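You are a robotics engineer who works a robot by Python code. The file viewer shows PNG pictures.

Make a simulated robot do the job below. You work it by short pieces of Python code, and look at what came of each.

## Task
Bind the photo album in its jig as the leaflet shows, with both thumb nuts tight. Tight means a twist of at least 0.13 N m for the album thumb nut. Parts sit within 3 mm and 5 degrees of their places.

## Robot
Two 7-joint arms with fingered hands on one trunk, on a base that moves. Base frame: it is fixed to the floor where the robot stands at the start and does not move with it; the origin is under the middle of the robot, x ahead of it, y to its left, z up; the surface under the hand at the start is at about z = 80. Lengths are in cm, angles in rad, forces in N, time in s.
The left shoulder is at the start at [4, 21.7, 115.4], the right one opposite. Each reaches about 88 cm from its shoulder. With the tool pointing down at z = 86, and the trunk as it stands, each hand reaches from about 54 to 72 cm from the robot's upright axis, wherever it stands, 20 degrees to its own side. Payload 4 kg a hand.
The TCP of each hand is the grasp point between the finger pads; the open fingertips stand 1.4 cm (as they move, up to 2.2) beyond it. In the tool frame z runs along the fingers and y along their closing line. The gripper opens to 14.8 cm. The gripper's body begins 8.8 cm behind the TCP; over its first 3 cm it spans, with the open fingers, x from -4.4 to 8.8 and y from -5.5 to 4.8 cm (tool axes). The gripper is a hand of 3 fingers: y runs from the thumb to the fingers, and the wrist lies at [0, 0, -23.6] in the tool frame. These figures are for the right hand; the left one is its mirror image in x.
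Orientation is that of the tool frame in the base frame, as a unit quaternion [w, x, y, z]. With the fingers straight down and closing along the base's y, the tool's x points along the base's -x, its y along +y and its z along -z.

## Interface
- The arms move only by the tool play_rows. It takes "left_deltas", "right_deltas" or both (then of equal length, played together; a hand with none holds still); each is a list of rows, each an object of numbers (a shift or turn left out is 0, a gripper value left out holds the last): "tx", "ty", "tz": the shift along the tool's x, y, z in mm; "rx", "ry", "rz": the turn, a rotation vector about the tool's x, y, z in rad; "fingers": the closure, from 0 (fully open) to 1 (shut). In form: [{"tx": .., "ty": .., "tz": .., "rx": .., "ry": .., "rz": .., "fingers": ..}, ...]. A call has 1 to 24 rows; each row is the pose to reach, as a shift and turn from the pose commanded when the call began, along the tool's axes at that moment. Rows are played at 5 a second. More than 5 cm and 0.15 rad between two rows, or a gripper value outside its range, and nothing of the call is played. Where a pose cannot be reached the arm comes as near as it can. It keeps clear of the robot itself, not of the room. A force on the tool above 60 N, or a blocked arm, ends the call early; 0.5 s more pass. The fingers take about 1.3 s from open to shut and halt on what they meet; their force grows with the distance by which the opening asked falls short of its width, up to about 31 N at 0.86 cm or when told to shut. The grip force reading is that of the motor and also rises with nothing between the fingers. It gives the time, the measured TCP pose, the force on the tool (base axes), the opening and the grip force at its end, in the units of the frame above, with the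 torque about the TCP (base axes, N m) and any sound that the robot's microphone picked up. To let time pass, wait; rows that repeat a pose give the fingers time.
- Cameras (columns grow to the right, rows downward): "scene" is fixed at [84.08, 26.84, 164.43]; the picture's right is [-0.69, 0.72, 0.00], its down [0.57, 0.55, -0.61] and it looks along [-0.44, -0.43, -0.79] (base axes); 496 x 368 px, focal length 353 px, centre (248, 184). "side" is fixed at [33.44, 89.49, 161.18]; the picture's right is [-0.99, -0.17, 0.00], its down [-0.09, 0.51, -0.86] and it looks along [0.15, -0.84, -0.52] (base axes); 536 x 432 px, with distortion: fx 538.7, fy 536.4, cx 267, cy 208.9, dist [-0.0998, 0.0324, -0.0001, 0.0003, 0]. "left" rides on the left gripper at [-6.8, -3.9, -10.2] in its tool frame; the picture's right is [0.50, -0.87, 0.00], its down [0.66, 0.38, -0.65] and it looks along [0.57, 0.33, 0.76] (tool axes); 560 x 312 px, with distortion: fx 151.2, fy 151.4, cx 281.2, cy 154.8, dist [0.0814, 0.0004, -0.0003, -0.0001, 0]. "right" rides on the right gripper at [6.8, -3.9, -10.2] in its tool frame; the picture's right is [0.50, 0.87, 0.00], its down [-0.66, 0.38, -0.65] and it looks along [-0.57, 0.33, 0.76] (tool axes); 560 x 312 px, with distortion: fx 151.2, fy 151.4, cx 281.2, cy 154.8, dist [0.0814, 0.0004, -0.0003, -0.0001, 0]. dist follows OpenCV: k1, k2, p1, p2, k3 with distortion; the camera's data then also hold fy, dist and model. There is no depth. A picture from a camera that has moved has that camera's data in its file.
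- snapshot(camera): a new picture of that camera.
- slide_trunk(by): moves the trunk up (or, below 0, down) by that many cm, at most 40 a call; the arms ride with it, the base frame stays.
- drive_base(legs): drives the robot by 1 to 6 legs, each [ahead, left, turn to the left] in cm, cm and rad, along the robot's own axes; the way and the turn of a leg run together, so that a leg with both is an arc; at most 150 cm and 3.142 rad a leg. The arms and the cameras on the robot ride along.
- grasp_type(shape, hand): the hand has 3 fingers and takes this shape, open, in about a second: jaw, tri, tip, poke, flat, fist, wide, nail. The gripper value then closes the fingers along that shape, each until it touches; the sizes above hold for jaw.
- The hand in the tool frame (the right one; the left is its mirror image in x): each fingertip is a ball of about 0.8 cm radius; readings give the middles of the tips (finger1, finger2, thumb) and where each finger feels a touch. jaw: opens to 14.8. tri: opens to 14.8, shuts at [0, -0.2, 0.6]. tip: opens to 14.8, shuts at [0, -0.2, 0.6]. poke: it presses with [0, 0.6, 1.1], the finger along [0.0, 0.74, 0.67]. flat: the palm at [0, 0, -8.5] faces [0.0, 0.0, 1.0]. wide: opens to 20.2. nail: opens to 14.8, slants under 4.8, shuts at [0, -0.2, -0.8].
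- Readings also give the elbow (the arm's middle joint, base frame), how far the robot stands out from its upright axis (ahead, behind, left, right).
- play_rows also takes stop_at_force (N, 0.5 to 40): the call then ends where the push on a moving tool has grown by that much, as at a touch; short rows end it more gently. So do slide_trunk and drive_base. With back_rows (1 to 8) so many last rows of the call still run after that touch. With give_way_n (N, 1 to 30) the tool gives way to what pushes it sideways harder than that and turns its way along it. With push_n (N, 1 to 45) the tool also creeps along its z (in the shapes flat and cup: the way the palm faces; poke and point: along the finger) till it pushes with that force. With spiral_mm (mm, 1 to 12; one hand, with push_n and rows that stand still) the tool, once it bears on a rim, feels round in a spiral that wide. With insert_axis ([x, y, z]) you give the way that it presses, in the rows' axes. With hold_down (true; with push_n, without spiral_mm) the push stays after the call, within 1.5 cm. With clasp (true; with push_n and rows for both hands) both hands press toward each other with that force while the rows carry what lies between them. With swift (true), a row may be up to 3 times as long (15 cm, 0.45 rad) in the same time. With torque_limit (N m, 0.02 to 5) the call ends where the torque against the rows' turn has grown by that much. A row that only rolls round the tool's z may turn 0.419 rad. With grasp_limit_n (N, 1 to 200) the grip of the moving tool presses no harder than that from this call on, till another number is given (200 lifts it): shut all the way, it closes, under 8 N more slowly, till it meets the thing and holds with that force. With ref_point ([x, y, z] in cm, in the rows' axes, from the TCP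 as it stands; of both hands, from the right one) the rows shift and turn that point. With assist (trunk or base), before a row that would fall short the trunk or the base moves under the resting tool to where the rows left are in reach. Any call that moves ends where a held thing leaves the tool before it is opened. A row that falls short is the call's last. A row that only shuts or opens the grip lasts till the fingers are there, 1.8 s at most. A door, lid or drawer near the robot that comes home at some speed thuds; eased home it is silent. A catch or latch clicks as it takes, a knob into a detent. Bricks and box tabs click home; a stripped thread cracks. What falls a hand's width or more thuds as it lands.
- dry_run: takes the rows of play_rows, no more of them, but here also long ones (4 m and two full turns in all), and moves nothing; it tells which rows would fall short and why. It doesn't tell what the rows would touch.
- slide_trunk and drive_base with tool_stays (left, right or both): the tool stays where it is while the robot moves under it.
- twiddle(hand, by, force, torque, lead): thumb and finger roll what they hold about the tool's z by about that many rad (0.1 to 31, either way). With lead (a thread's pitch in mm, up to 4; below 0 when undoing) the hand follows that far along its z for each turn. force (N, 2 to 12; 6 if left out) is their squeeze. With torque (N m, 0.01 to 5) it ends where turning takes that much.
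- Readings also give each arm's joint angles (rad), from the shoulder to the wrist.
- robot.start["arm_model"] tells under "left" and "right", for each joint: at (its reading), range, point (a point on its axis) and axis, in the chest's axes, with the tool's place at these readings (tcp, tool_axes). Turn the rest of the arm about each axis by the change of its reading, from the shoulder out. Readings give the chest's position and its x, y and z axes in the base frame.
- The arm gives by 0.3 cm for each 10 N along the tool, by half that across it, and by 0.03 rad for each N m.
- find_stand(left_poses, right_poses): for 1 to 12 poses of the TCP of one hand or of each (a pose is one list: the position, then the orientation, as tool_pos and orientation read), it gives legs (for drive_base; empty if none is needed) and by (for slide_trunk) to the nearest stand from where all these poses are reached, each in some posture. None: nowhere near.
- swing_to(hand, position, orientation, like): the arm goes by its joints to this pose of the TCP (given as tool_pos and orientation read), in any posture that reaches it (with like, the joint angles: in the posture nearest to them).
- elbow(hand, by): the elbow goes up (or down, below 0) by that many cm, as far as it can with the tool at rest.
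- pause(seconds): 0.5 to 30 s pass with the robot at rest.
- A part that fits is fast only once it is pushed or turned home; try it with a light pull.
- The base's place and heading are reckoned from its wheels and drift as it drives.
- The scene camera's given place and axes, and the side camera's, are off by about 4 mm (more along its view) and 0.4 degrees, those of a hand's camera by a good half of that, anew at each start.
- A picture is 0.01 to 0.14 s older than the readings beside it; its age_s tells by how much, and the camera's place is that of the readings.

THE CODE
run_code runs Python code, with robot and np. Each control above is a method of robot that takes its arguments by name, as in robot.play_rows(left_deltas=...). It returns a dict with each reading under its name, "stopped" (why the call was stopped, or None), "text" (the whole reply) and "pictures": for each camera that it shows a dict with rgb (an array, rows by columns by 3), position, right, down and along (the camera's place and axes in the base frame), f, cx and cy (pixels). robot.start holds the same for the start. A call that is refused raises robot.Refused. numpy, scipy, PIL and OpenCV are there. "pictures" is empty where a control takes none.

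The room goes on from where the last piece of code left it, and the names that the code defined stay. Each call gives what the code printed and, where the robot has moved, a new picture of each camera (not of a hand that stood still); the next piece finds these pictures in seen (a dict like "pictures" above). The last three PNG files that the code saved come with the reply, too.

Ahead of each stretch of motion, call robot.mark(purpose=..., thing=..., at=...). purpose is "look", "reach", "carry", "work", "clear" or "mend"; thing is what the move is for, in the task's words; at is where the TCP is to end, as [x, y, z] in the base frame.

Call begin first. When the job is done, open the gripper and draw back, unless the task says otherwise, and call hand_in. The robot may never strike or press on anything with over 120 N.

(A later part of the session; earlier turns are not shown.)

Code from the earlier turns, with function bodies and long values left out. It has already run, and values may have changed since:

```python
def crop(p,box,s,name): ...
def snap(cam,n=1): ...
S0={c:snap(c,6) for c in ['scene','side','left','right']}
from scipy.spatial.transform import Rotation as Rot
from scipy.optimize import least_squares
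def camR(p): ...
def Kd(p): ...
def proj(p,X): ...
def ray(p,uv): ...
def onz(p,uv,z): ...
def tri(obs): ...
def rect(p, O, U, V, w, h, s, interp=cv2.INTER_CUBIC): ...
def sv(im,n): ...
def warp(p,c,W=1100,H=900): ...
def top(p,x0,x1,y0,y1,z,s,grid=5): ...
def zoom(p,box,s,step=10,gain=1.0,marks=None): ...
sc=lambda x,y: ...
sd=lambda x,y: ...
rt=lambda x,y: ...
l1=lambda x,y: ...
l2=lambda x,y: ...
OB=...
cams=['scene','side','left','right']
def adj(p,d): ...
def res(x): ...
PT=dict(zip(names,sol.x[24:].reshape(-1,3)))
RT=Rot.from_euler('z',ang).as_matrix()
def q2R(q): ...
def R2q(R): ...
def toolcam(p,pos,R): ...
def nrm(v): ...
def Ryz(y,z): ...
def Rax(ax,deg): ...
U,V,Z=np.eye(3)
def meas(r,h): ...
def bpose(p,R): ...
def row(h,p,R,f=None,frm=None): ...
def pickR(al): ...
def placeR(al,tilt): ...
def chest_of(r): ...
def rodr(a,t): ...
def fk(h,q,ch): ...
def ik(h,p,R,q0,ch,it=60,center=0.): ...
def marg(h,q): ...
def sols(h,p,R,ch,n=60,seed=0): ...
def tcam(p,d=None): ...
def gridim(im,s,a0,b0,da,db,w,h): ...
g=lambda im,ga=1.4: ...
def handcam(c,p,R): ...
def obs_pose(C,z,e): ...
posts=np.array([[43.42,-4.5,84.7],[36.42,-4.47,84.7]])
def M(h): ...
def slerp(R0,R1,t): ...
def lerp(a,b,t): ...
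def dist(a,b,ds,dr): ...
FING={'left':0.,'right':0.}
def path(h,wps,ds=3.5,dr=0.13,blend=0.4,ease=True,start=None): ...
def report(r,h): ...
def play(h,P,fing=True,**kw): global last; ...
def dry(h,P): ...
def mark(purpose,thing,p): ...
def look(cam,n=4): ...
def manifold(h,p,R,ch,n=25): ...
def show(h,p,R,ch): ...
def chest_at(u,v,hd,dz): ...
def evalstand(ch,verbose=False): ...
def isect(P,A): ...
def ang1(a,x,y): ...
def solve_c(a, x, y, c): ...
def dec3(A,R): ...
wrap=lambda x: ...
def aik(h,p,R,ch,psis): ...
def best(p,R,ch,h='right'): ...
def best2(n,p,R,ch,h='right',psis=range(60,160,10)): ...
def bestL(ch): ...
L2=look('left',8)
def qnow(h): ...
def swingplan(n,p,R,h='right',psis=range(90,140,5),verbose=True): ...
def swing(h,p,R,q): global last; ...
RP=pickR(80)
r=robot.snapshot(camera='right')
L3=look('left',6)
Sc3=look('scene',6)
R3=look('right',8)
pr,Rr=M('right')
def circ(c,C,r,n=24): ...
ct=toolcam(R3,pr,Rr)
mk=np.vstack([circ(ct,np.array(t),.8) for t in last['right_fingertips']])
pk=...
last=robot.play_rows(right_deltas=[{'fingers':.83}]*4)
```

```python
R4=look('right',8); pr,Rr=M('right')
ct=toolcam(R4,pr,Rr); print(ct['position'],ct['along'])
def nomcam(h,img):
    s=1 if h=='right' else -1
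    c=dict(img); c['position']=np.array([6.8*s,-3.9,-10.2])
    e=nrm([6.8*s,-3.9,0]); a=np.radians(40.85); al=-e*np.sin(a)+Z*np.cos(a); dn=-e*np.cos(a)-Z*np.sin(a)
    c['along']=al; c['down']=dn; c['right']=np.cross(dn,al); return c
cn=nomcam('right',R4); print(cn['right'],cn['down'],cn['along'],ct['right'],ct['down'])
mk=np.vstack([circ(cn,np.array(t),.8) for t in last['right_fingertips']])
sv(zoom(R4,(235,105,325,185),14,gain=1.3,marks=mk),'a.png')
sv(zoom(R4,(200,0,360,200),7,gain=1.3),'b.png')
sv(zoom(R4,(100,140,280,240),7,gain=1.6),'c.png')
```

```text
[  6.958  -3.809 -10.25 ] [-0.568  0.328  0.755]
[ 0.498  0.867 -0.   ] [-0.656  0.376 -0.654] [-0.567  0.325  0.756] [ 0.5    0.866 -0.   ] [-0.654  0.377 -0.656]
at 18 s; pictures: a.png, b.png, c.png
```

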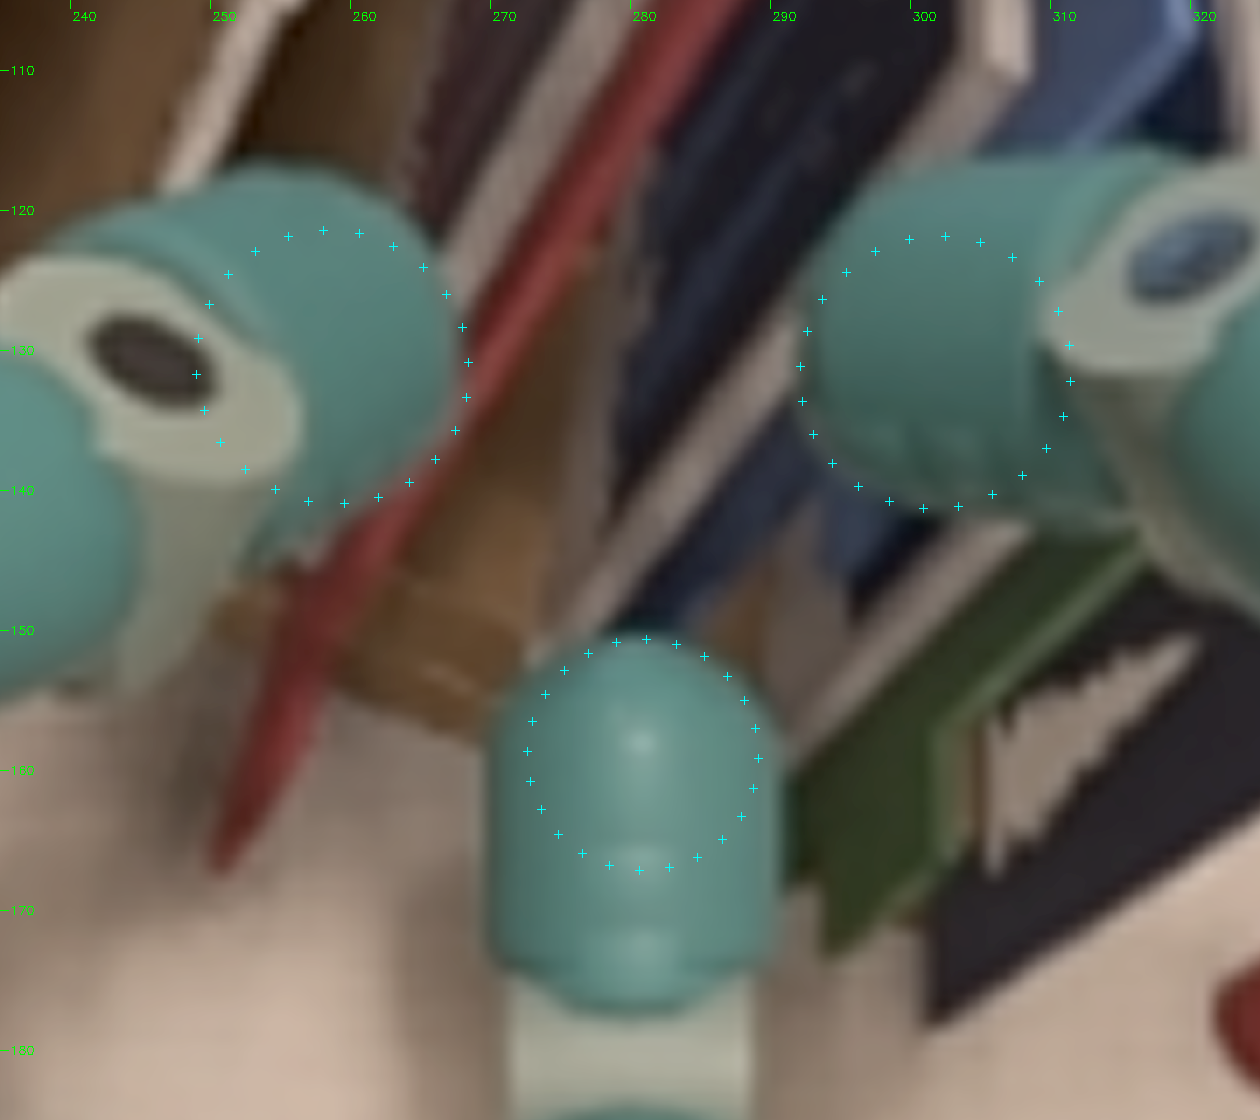

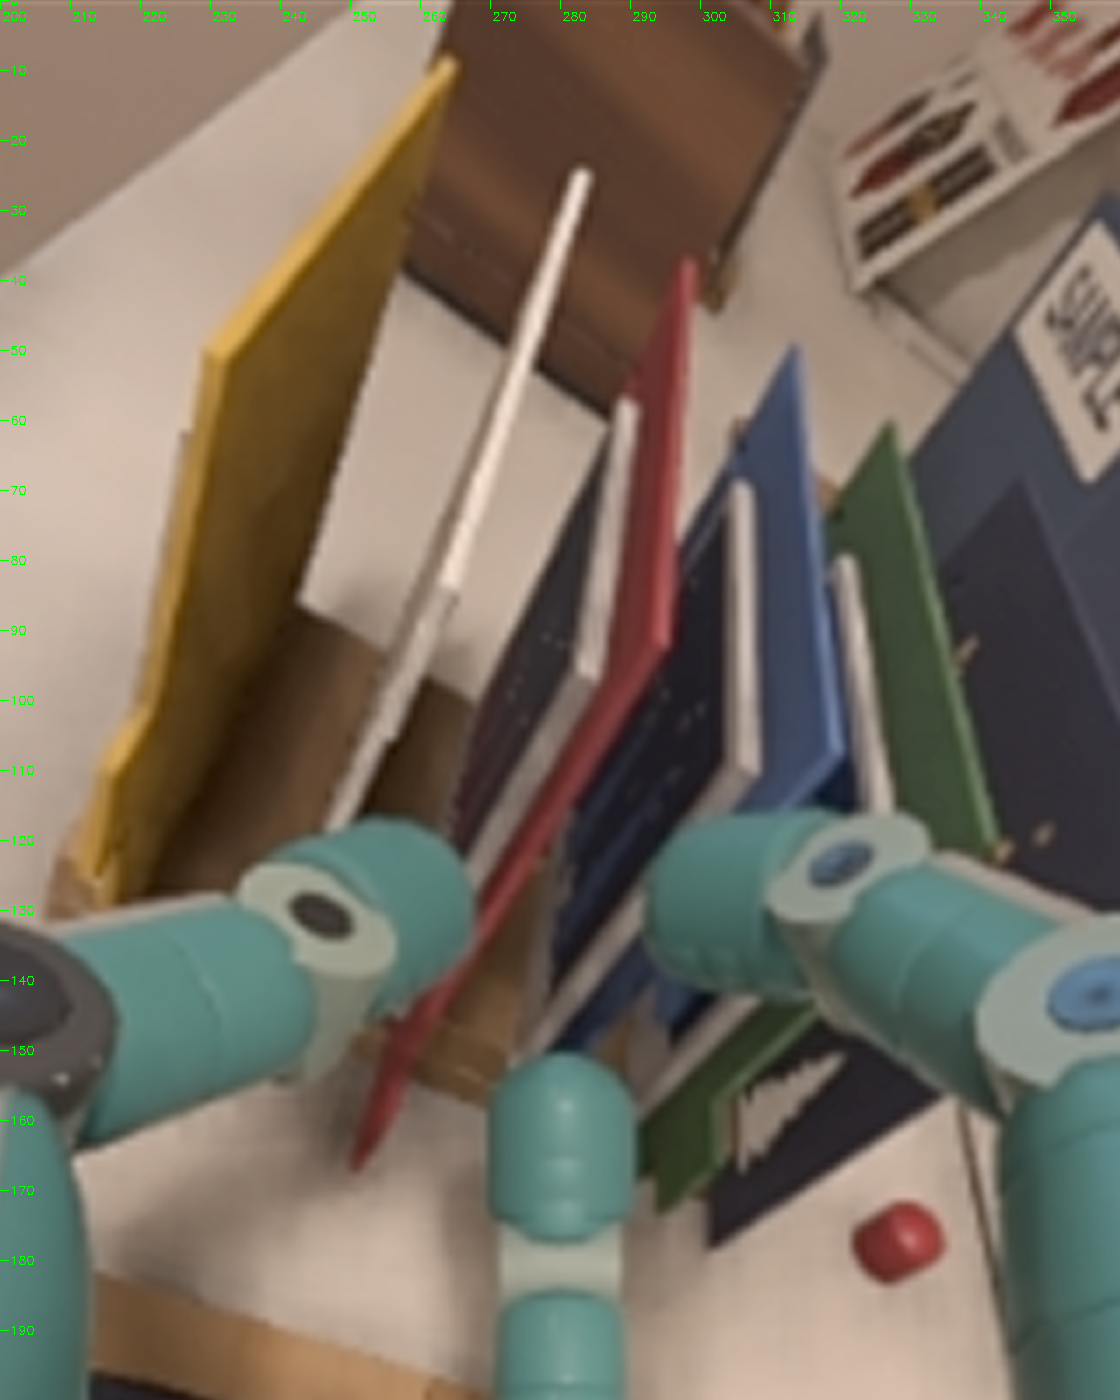

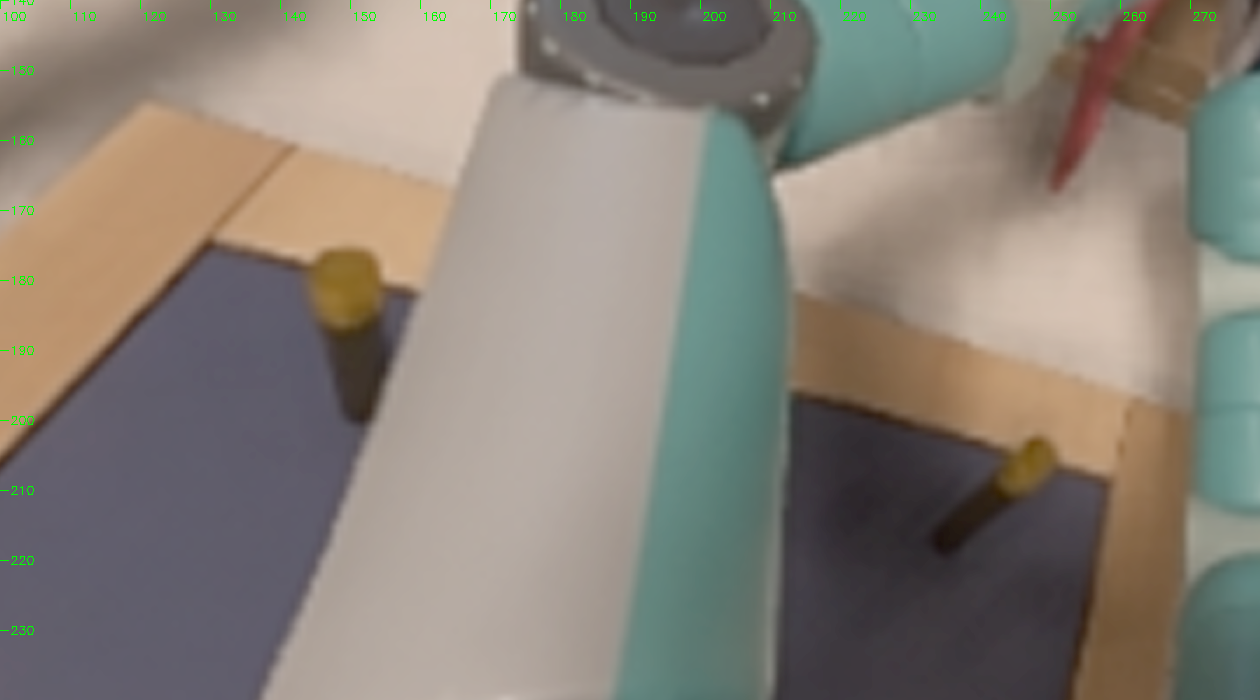

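```python
VW={c:tcam(S0[c]) for c in cams}
VW['R4']=handcam(cn,pr,Rr); VW['L2']=L2
SG={'scene':(.4,.007),'side':(.4,.007),'left':(.2,.004),'right':(.2,.004),'R4':(.5,.007),'L2':(.5,.007)}
rb=lambda x,y:('R4',(200+x/7,y/7)); rc=lambda x,y:('R4',(100+x/7,140+y/7)); lb=lambda x,y:('L2',(40+x/7,60+y/7))
OB2={k:list(v) for k,v in OB.items()}
for k,o in dict(yel_TL=rb(450,60),yel_TR=rb(217,352),wht_TL=rb(583,172),wht_TR=rb(452,588),red_TL=rb(690,260),red_TR=rb(664,645),blu_TL=rb(796,345),blu_TR=rb(836,752),grn_TL=rb(890,423),grn_TR=rb(995,845),cov_TL=rb(1020,482),knob=rb(898,1240),
   jig_NL=rc(150,103),in_NL=rc(210,242),in_FL=rc(1110,478),postN0=rc(358,405),postF0=rc(947,540)).items(): OB2[k].append(o)
OB2['tipF']=[rc(1038,452),lb(108,197)]; OB2['tipN']=[rc(345,272),lb(842,417)]
for k,o in dict(postF0=lb(556,382),postN0=lb(1056,529),jig_FL=lb(135,487),in_FL=lb(327,420)).items(): OB2[k].append(o)
def bundle(VW,SG,OB,extra=None):
    names=list(OB); cs=list(VW); n=len(cs)
    X0=np.array([tri([(VW[c],np.array(uv)) for c,uv in OB[k]])[0] for k in names])
    byc={c:[(i,uv) for i,k in enumerate(names) for cc,uv in OB[k] if cc==c] for c in cs}
    def res(x):
        D=x[:6*n].reshape(n,6); X=x[6*n:].reshape(-1,3); r=[]
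        for i,c in enumerate(cs):
            if byc[c]: r+=list(((proj(adj(VW[c],D[i]),X[[j for j,_ in byc[c]]])-[uv for _,uv in byc[c]])/.5).ravel())
            r+=list(D[i,:3]/SG[c][0])+list(D[i,3:]/SG[c][1])
        if extra: r+=list(extra(dict(zip(names,X))))
        return np.array(r)
    s=least_squares(res,np.r_[np.zeros(6*n),X0.ravel()],loss='soft_l1')
    print('rms',np.sqrt(np.mean(s.fun**2)))
    return dict(zip(cs,s.x[:6*n].reshape(n,6))),dict(zip(names,s.x[6*n:].reshape(-1,3)))
def extra(X):
    r=[]
    for a in 'FN':
        r+=list((X['tip'+a]-X['post'+a+'0'])[:2]/.02)+list((X['post'+a]-X['post'+a+'0'])[:2]/.05)
    r+=[(X['tipF']-X['tipN'])[2]/.02,(X['postF0']-X['postN0'])[2]/.02,(X['postF0']-X['in_FL'])[2]/.03,(X['in_NL']-X['in_FL'])[2]/.03,(X['in_FR']-X['in_FL'])[2]/.03,(X['in_NR']-X['in_FL'])[2]/.03]
    for a in ('yel','red','blu','grn'): r+=[(X[a+'_TL']-X[a+'_TR'])[2]/.03]
    return r
DD,PP=bundle(VW,SG,OB2,extra)
for k in DD: print(k,DD[k][:3].round(2),np.degrees(DD[k][3:]).round(2))
for k in PP: print(k,PP[k].round(2))
```

```text
rms 0.6265236224667456
scene [ 0.29 -0.21 -0.19] [ 0.19  0.15 -0.01]
side [-0.12  0.24 -0.34] [-0.13  0.08 -0.05]
left [-0.1   0.01  0.04] [0.03 0.07 0.08]
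right [0.03 0.05 0.15] [ 0.22 -0.08  0.  ]
R4 [ 0.17 -0.21 -0.09] [-0.23 -0.28 -0.32]
L2 [ 0.05 -0.22 -0.3 ] [ 0.2  -0.02  0.16]
jig_FR [ 47.16 -21.68  80.87]
jig_NR [ 32.65 -21.57  80.78]
jig_FL [47.12 -1.58 80.93]
jig_NL [32.65 -1.56 80.86]
in_FR [ 45.62 -20.04  80.98]
in_NR [ 34.06 -19.97  80.98]
in_FL [45.61 -3.09 80.98]
in_NL [34.13 -3.08 80.99]
postF [43.39 -4.49 84.8 ]
postN [36.41 -4.48 84.87]
postN0 [36.41 -4.48 80.98]
postF0 [43.4  -4.48 80.98]
cov_TL [51.93 18.42 92.17]
cov_TR [51.94  3.07 92.37]
grn_TL [48.52 18.02 91.75]
grn_TR [48.52  3.11 91.76]
blu_TL [45.85 18.03 91.74]
blu_TR [45.81  3.12 91.74]
red_TL [43.11 18.02 91.75]
red_TR [43.15  3.11 91.75]
wht_TL [40.58 18.02 91.74]
wht_TR [40.61  2.   91.55]
yel_TL [37.75 18.06 91.74]
yel_TR [37.72  3.17 91.74]
yel_BL [38.12 18.08 80.72]
red_BL [43.66 17.95 80.75]
cov_BL [51.78 18.18 80.56]
yel_hT [37.7  17.03 89.75]
wht_hT [40.62 17.04 89.78]
s1F [ 42.37 -26.13  81.67]
s1N [ 35.39 -26.06  81.73]
s2F [ 42.19 -30.68  81.72]
s2N [ 35.24 -30.52  81.86]
s3F [ 42.38 -34.52  81.68]
s3N [ 35.36 -34.55  81.63]
nutA [52.35 25.92 81.  ]
nutB [76.43 29.9  80.66]
knob [57.57  5.79 80.66]
leafBL [61.65 23.91 79.82]
tipF [43.4  -4.47 84.89]
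tipN [36.42 -4.48 84.88]
at 18 s; pictures: none, as the robot has not moved
```

```python
DT={'scene':DD['scene'],'side':DD['side']}
def look(cam,n=4):
    p=tcam(snap(cam,n))
    if cam in DT: return adj(p,DT[cam])
    return handcam(nomcam(cam,p),*M(cam))
posts=np.array([[43.40,-4.48,84.89],[36.41,-4.48,84.89]])
RPc=Rot.from_rotvec(-DD['R4'][3:]).as_matrix()@RP
pG=np.array([43.80,3.53,88.41])
mark('reach','the red page',pG)
P=path('right',[(pG+[-.2,-1.2,.1],RPc,.895),(pG,RPc,.895)],ds=.5,blend=.2)
print(len(P))
play('right',P,stop_at_force=4); print(last['right_fingertips'])
R5=look('right',4); sv(zoom(R5,(200,40,360,200),7,gain=1.3),'a.png')
sv(zoom(look('scene',4),(215,140,295,220),12,gain=1.3),'b.png')
```

```text
9
right t 19.7 stopped None p [43.94  3.56 88.55] F [ 0.5  0.6 -0.9] T [ 0.02 -0.    0.  ] w 1.5 grip 0.1 q [1.363, 0.695, -2.007, 1.484, -2.478, -0.712, -0.618]
    right joints allow a turn about the tool's z of : [3.84, -2.618]
   err [0.14 0.03 0.14] [ 0.02  0.01 -0.1 ]
[[1.41, 0.84, 0.6], [-1.27, 0.82, 0.6], [0.0, -1.53, 0.6]]
at 20 s; pictures: scene, right, side, a.png, b.png
```

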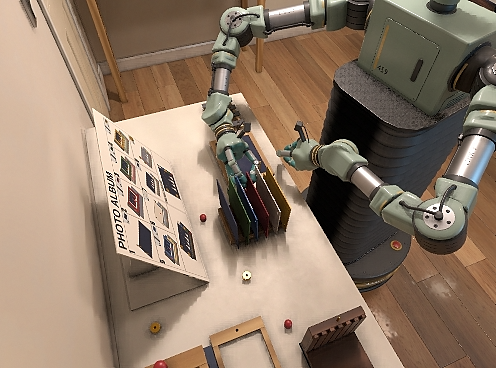

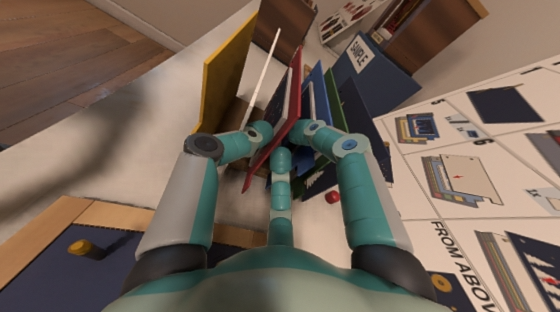

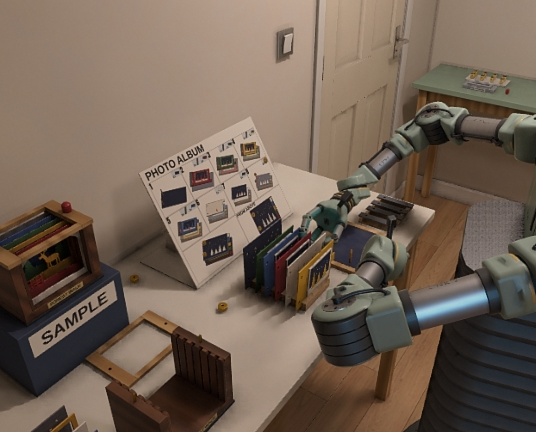

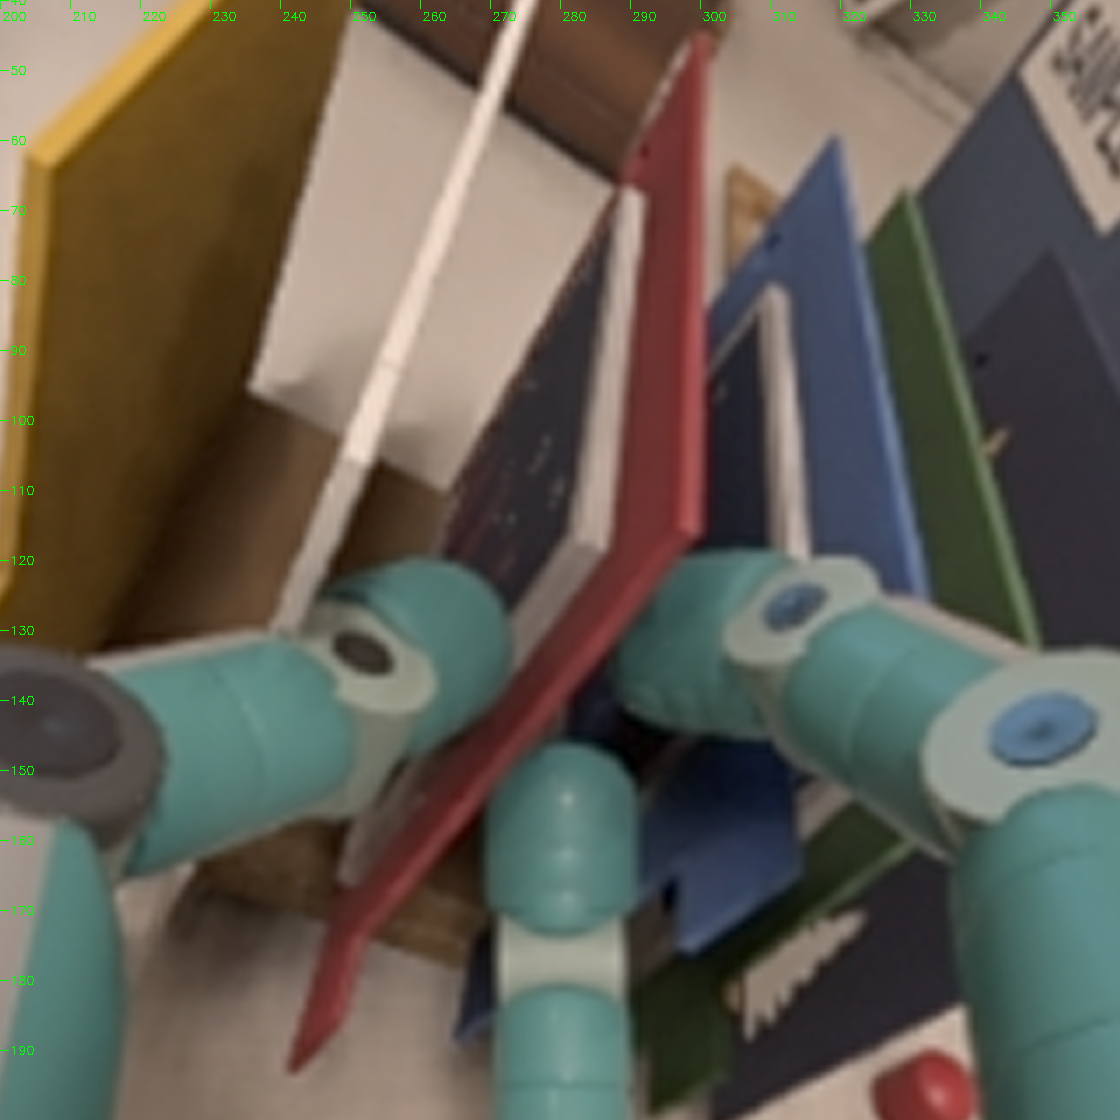

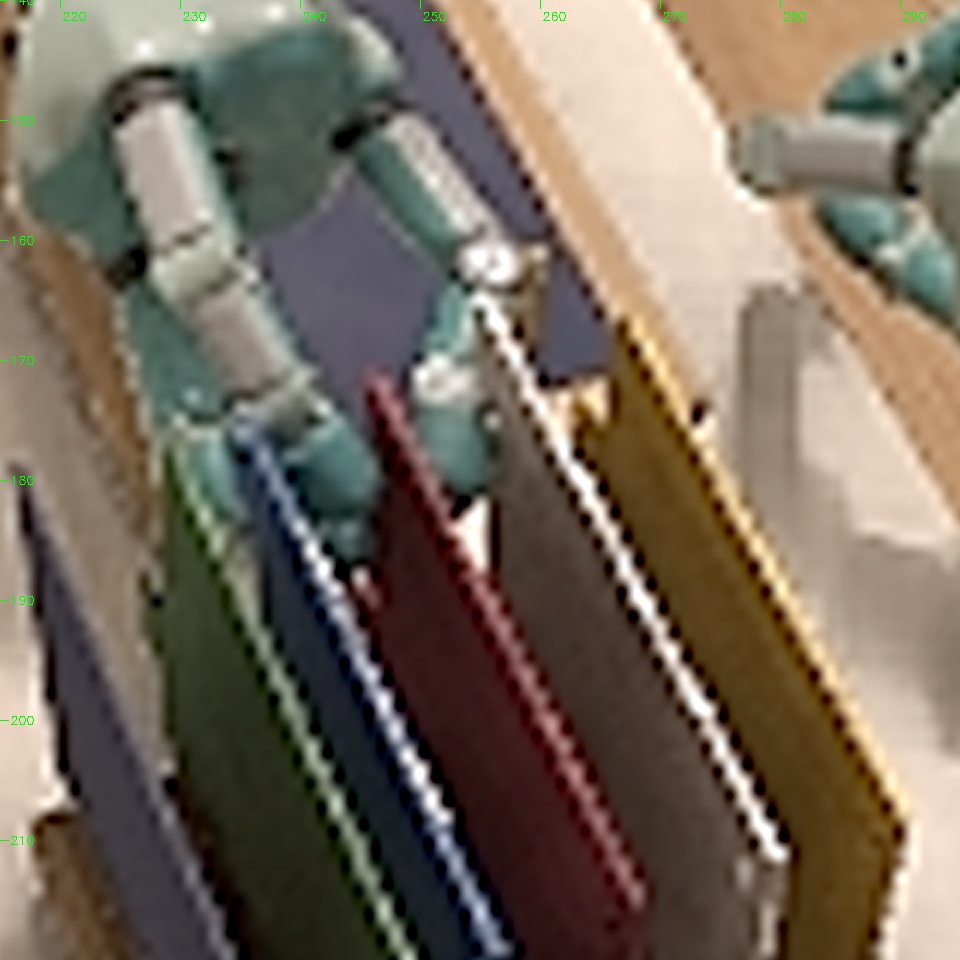

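```python
mark('reach','the red page',M('right')[0])
last=robot.play_rows(right_deltas=[{'fingers':1.0}]); FING['right']=1.
report(last,'right'); print(last['right_fingertips'])
R6=look('right',4); sv(zoom(R6,(200,40,360,200),7,gain=1.3),'a.png')
```

```text
right t 20.8 stopped None p [43.9   3.6  88.56] F [-0.1  0.7 -0.5] T [-0.    0.01  0.04] w 0.39 grip 7.2 q [1.363, 0.695, -2.007, 1.485, -2.478, -0.712, -0.618]
    left_mean force : [0.23, -0.02, 0.05]
    right_mean force : [-0.05, -0.01, 0.15]
    right_touch : [[0.41, 0.07, 0.57], [-0.4, 0.04, 0.62], [0.03, -0.62, 0.76]]
    right joints allow a turn about the tool's z of : [3.84, -2.618]
[[0.64, 0.4, 0.61], [-0.65, 0.35, 0.52], [0.0, -1.03, 0.44]]
at 21 s; pictures: scene, right, side, a.png
```

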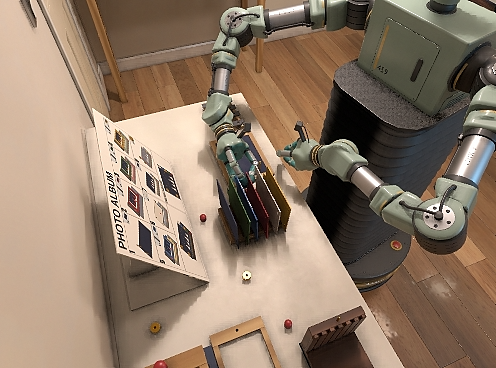

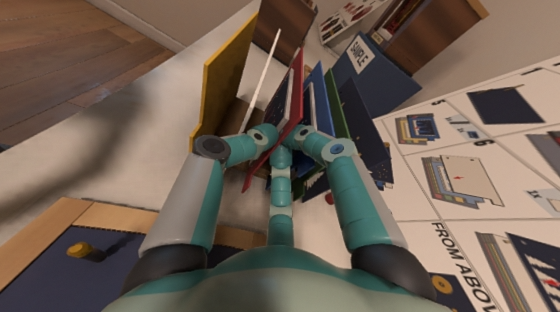

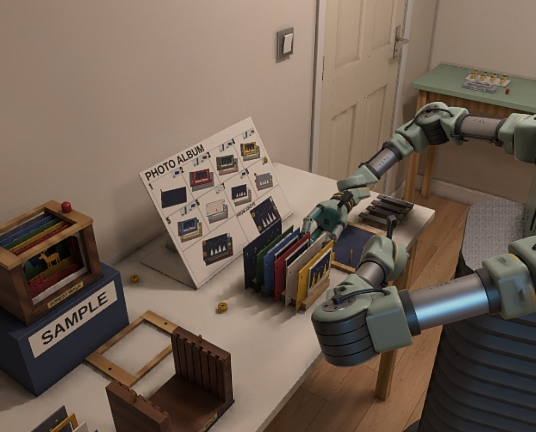

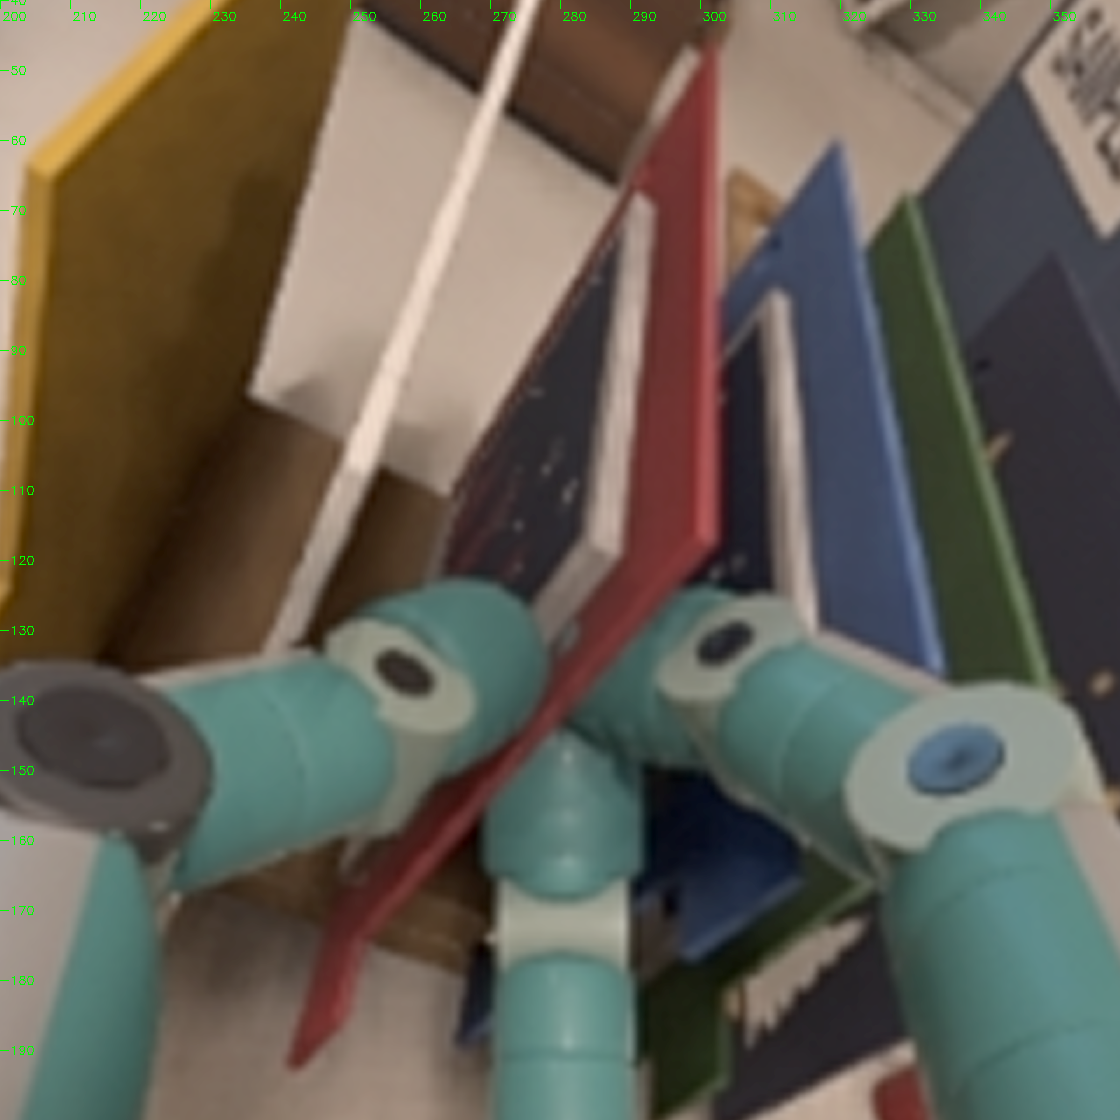

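```python
p0,R0=M('right')
mark('carry','the red page',p0+[0,-2,3])
P=path('right',[(p0+[0,-.3,1.5],R0),(p0+[0,-2,3],R0)],ds=.8)
play('right',P,stop_at_force=6); print(last['right_fingertips'])
R7=look('right',4); sv(zoom(R7,(200,20,360,210),6,gain=1.3),'a.png')
sv(zoom(look('side',4),(235,190,370,320),8,gain=1.5),'b.png')
```

```text
right t 23.0 stopped None p [44.    1.61 91.5 ] F [ 0.3 -0.2 -0.2] T [-0.03 -0.   -0.05] w 0.33 grip 24.8 q [1.44, 0.759, -2.037, 1.557, -2.494, -0.712, -0.572]
    right_touch : [None, None, [0.04, -0.43, 0.56]]
    right joints allow a turn about the tool's z of : [3.84, -2.618]
   err [ 0.1   0.01 -0.06] [-0.07  0.03 -0.18]
[[0.53, 0.4, 0.48], [-0.53, 0.33, 0.5], [-0.04, -0.77, 0.45]]
at 23 s; pictures: scene, right, side, a.png, b.png
```

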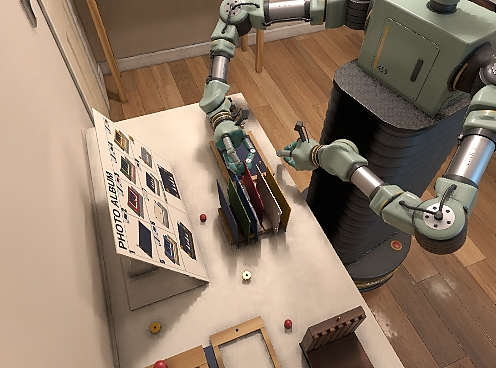

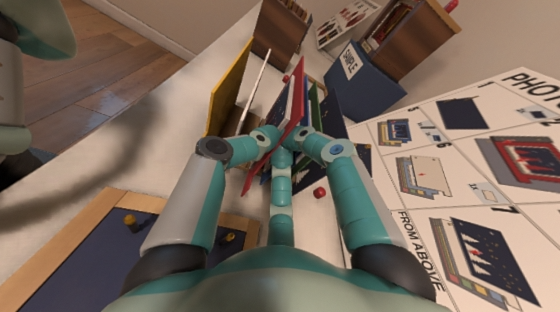

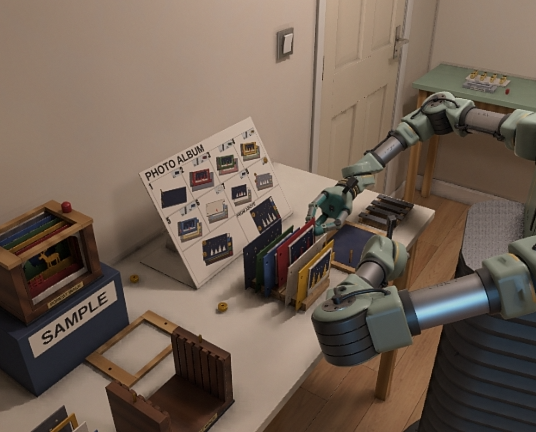

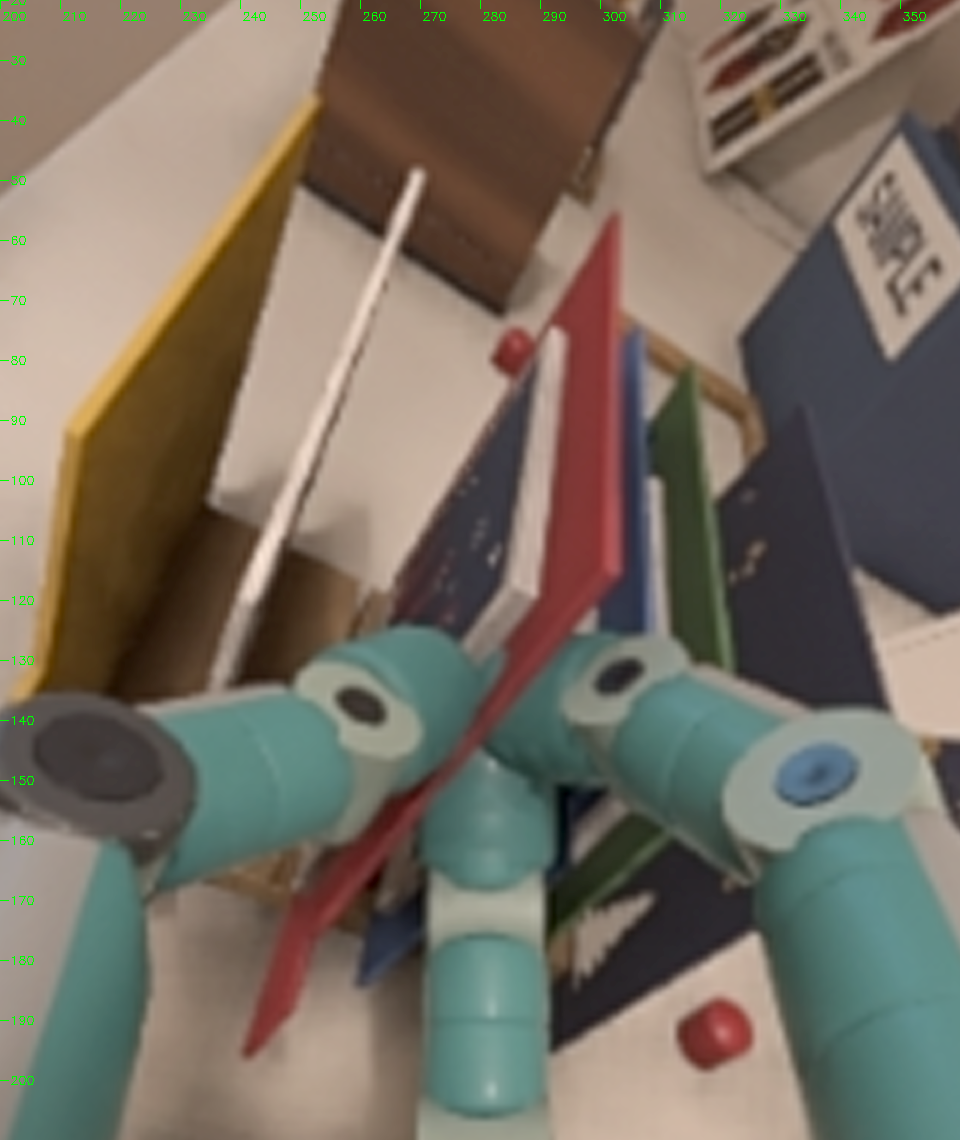

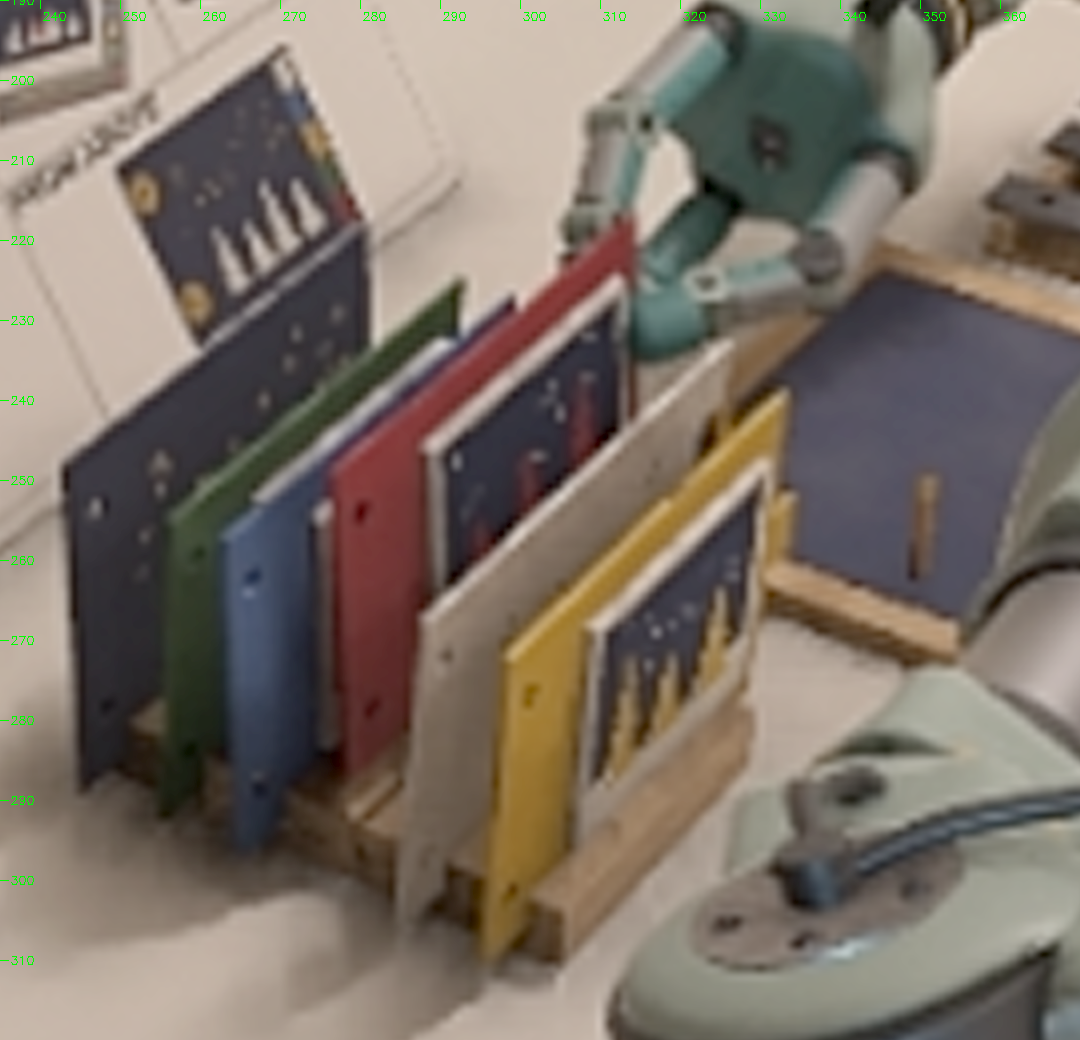

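```python
# page frame: x from spine to fore edge, y from bottom to top, z = face normal; origin on the mid-thickness at the spine's bottom corner
def pose6(x): return x[:3],Rot.from_rotvec(x[3:]).as_matrix()
def pnp(c,Xm,uv,p0,R0):
    f=lambda x:(proj(c,(Rot.from_rotvec(x[3:]).as_matrix()@R0@np.array(Xm,float).T).T+p0+x[:3])-uv).ravel()
    s=least_squares(f,np.zeros(6)); print('  res',s.fun.round(1))
    return p0+s.x[:3],Rot.from_rotvec(s.x[3:]).as_matrix()@R0
Rrack=np.column_stack([-V,Z,-U])
def inhand(pp,Rp,h='right'):
    p,R=M(h); return R.T@(pp-p),R.T@Rp
Xm=[[0,11,0],[15,11,0],[16.2,0,0],[3.5,9.5,.3],[13.5,9.5,.3]]
Rh0=RP.T@Rrack; ph0=np.array([0,-.3,.55])-Rh0@[14.25,7.6,0]
for name,uv in (('R5',np.array([(700,38),(693,530),(295,1073),(630,190),(592,545)])/7+[200,40]),('R6',np.array([(712,42),(707,540),(296,1066),(642,197),(603,550)])/7+[200,40]),('R7',np.array([(617,215),(612,570),(247,1055),(557,330),(520,593)])/6+[200,20])):
    ph,Rh=pnp(cn,Xm,uv,ph0,Rh0)
    print(name,'grip point in page',(Rh.T@(np.array([0,-.2,.5])-ph)).round(2),'turn (page axes)',np.degrees(Rot.from_matrix(Rh0.T@Rh).as_rotvec()).round(1))
```

```text
res [-0.2  0.2 -0.3  0.6 -0.   0.2  0.2 -0.2  0.3 -0.8]
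R5 grip point in page [14.26  7.55 -0.33] turn (page axes) [-0.   0.1  0.7]
  res [-0.2  0.4 -0.4  0.6  0.   0.2  0.1 -0.5  0.4 -0.7]
R6 grip point in page [14.35  7.61 -0.19] turn (page axes) [-1.1 -0.1  0.3]
  res [-0.3  0.3 -0.6  0.7 -0.1  0.2  0.3 -0.3  0.8 -0.9]
R7 grip point in page [14.27  7.56 -0.15] turn (page axes) [-1.  -2.9  3.6]
at 23 s; pictures: none, as the robot has not moved
```

```python
Rflat=np.column_stack([-V,U,Z])
def page_target(tilt,dz,off=(0,0),mid=(1,5.5,0),yaw=0,roll=0):
    Rp=Rax(Z,yaw)@Rax(V,roll)@Rax(U,-tilt)@Rflat
    return posts.mean(0)+[off[0],off[1],dz]-Rp@np.array(mid,float),Rp
def tcp_for(pp,Rp,ph,Rh):
    R=Rp@Rh.T; return pp-R@ph,R
pH,RH=tcp_for(*page_target(8,3.0),ph,Rh); print(pH,RH)
p0,R0=M('right')
P=path('right',[((44,-6,95),R0),((44,-18,97.5),R0),(pH,RH)],ds=3.2,dr=.13,blend=.25)
for a in P: print((a[0]+a[1]@(ph+Rh@[0,0,0])).round(1),(a[0]+a[1]@(ph+Rh@[0,11,0])).round(1))
if dry('right',P):
    mark('carry','the red page',pH); play('right',P); print(last['right_fingertips'])
R8=look('right',4); sv(zoom(R8,(200,20,360,210),6,gain=1.3),'a.png')
L8=look('left',4); sv(zoom(L8,(0,0,300,200),5,gain=1.3),'b.png')
```

```text
[ 42.023 -18.153  89.43 ] [[ 0.994  0.018 -0.111]
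 [ 0.113 -0.089  0.99 ]
 [ 0.008 -0.996 -0.091]]
[44.1 14.2 83.8] [44.4 14.9 94.8]
[44.1 11.5 85.1] [44.4 12.1 96. ]
[44.1  8.7 86.3] [44.4  9.3 97.2]
[44.1  5.8 87.1] [44.4  6.4 98. ]
[44.1  2.8 87.7] [44.4  3.4 98.7]
[44.1 -0.2 88.3] [44.4  0.4 99.3]
[43.8 -3.2 88.7] [44.5 -2.5 99.6]
[42.7 -3.8 88.2] [44.8 -3.1 99. ]
[41.7 -3.8 87.7] [45.  -3.1 98.2]
[40.6 -3.8 87.3] [45.3 -3.1 97.3]
[39.6 -3.8 87.1] [45.5 -3.2 96.4]
[38.7 -3.8 86.9] [45.6 -3.2 95.4]
[37.8 -3.7 86.8] [45.8 -3.2 94.4]
[37.  -3.7 86.8] [45.8 -3.3 93.4]
[36.3 -3.7 86.9] [45.9 -3.3 92.3]
[35.7 -3.6 87. ] [45.8 -3.3 91.3]
[35.2 -3.6 87.2] [45.8 -3.4 90.2]
[34.8 -3.6 87.4] [45.6 -3.4 89.1]
[34.5 -3.5 87.7] [45.5 -3.5 88.1]
[34.4 -3.5 87.8] [45.4 -3.5 87.8]
dry: 20 every row is in reach
right t 27.5 stopped None p [ 41.88 -18.2   89.38] F [-0.7  0.   0.3] T [-0.05 -0.01  0.01] w 0.35 grip 30.6 q [1.44, 0.984, -2.251, 1.281, -2.335, -1.497, 1.208]
    right_touch : [None, None, [-0.04, -0.42, 0.44]]
    right joints allow a turn about the tool's z of : [1.745, -4.538]
   err [-0.14 -0.05 -0.05] [ 0.2   0.27 -0.02]
[[0.53, 0.4, 0.48], [-0.53, 0.33, 0.5], [-0.04, -0.72, 0.31]]
at 28 s; pictures: scene, right, side, a.png, b.png
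```

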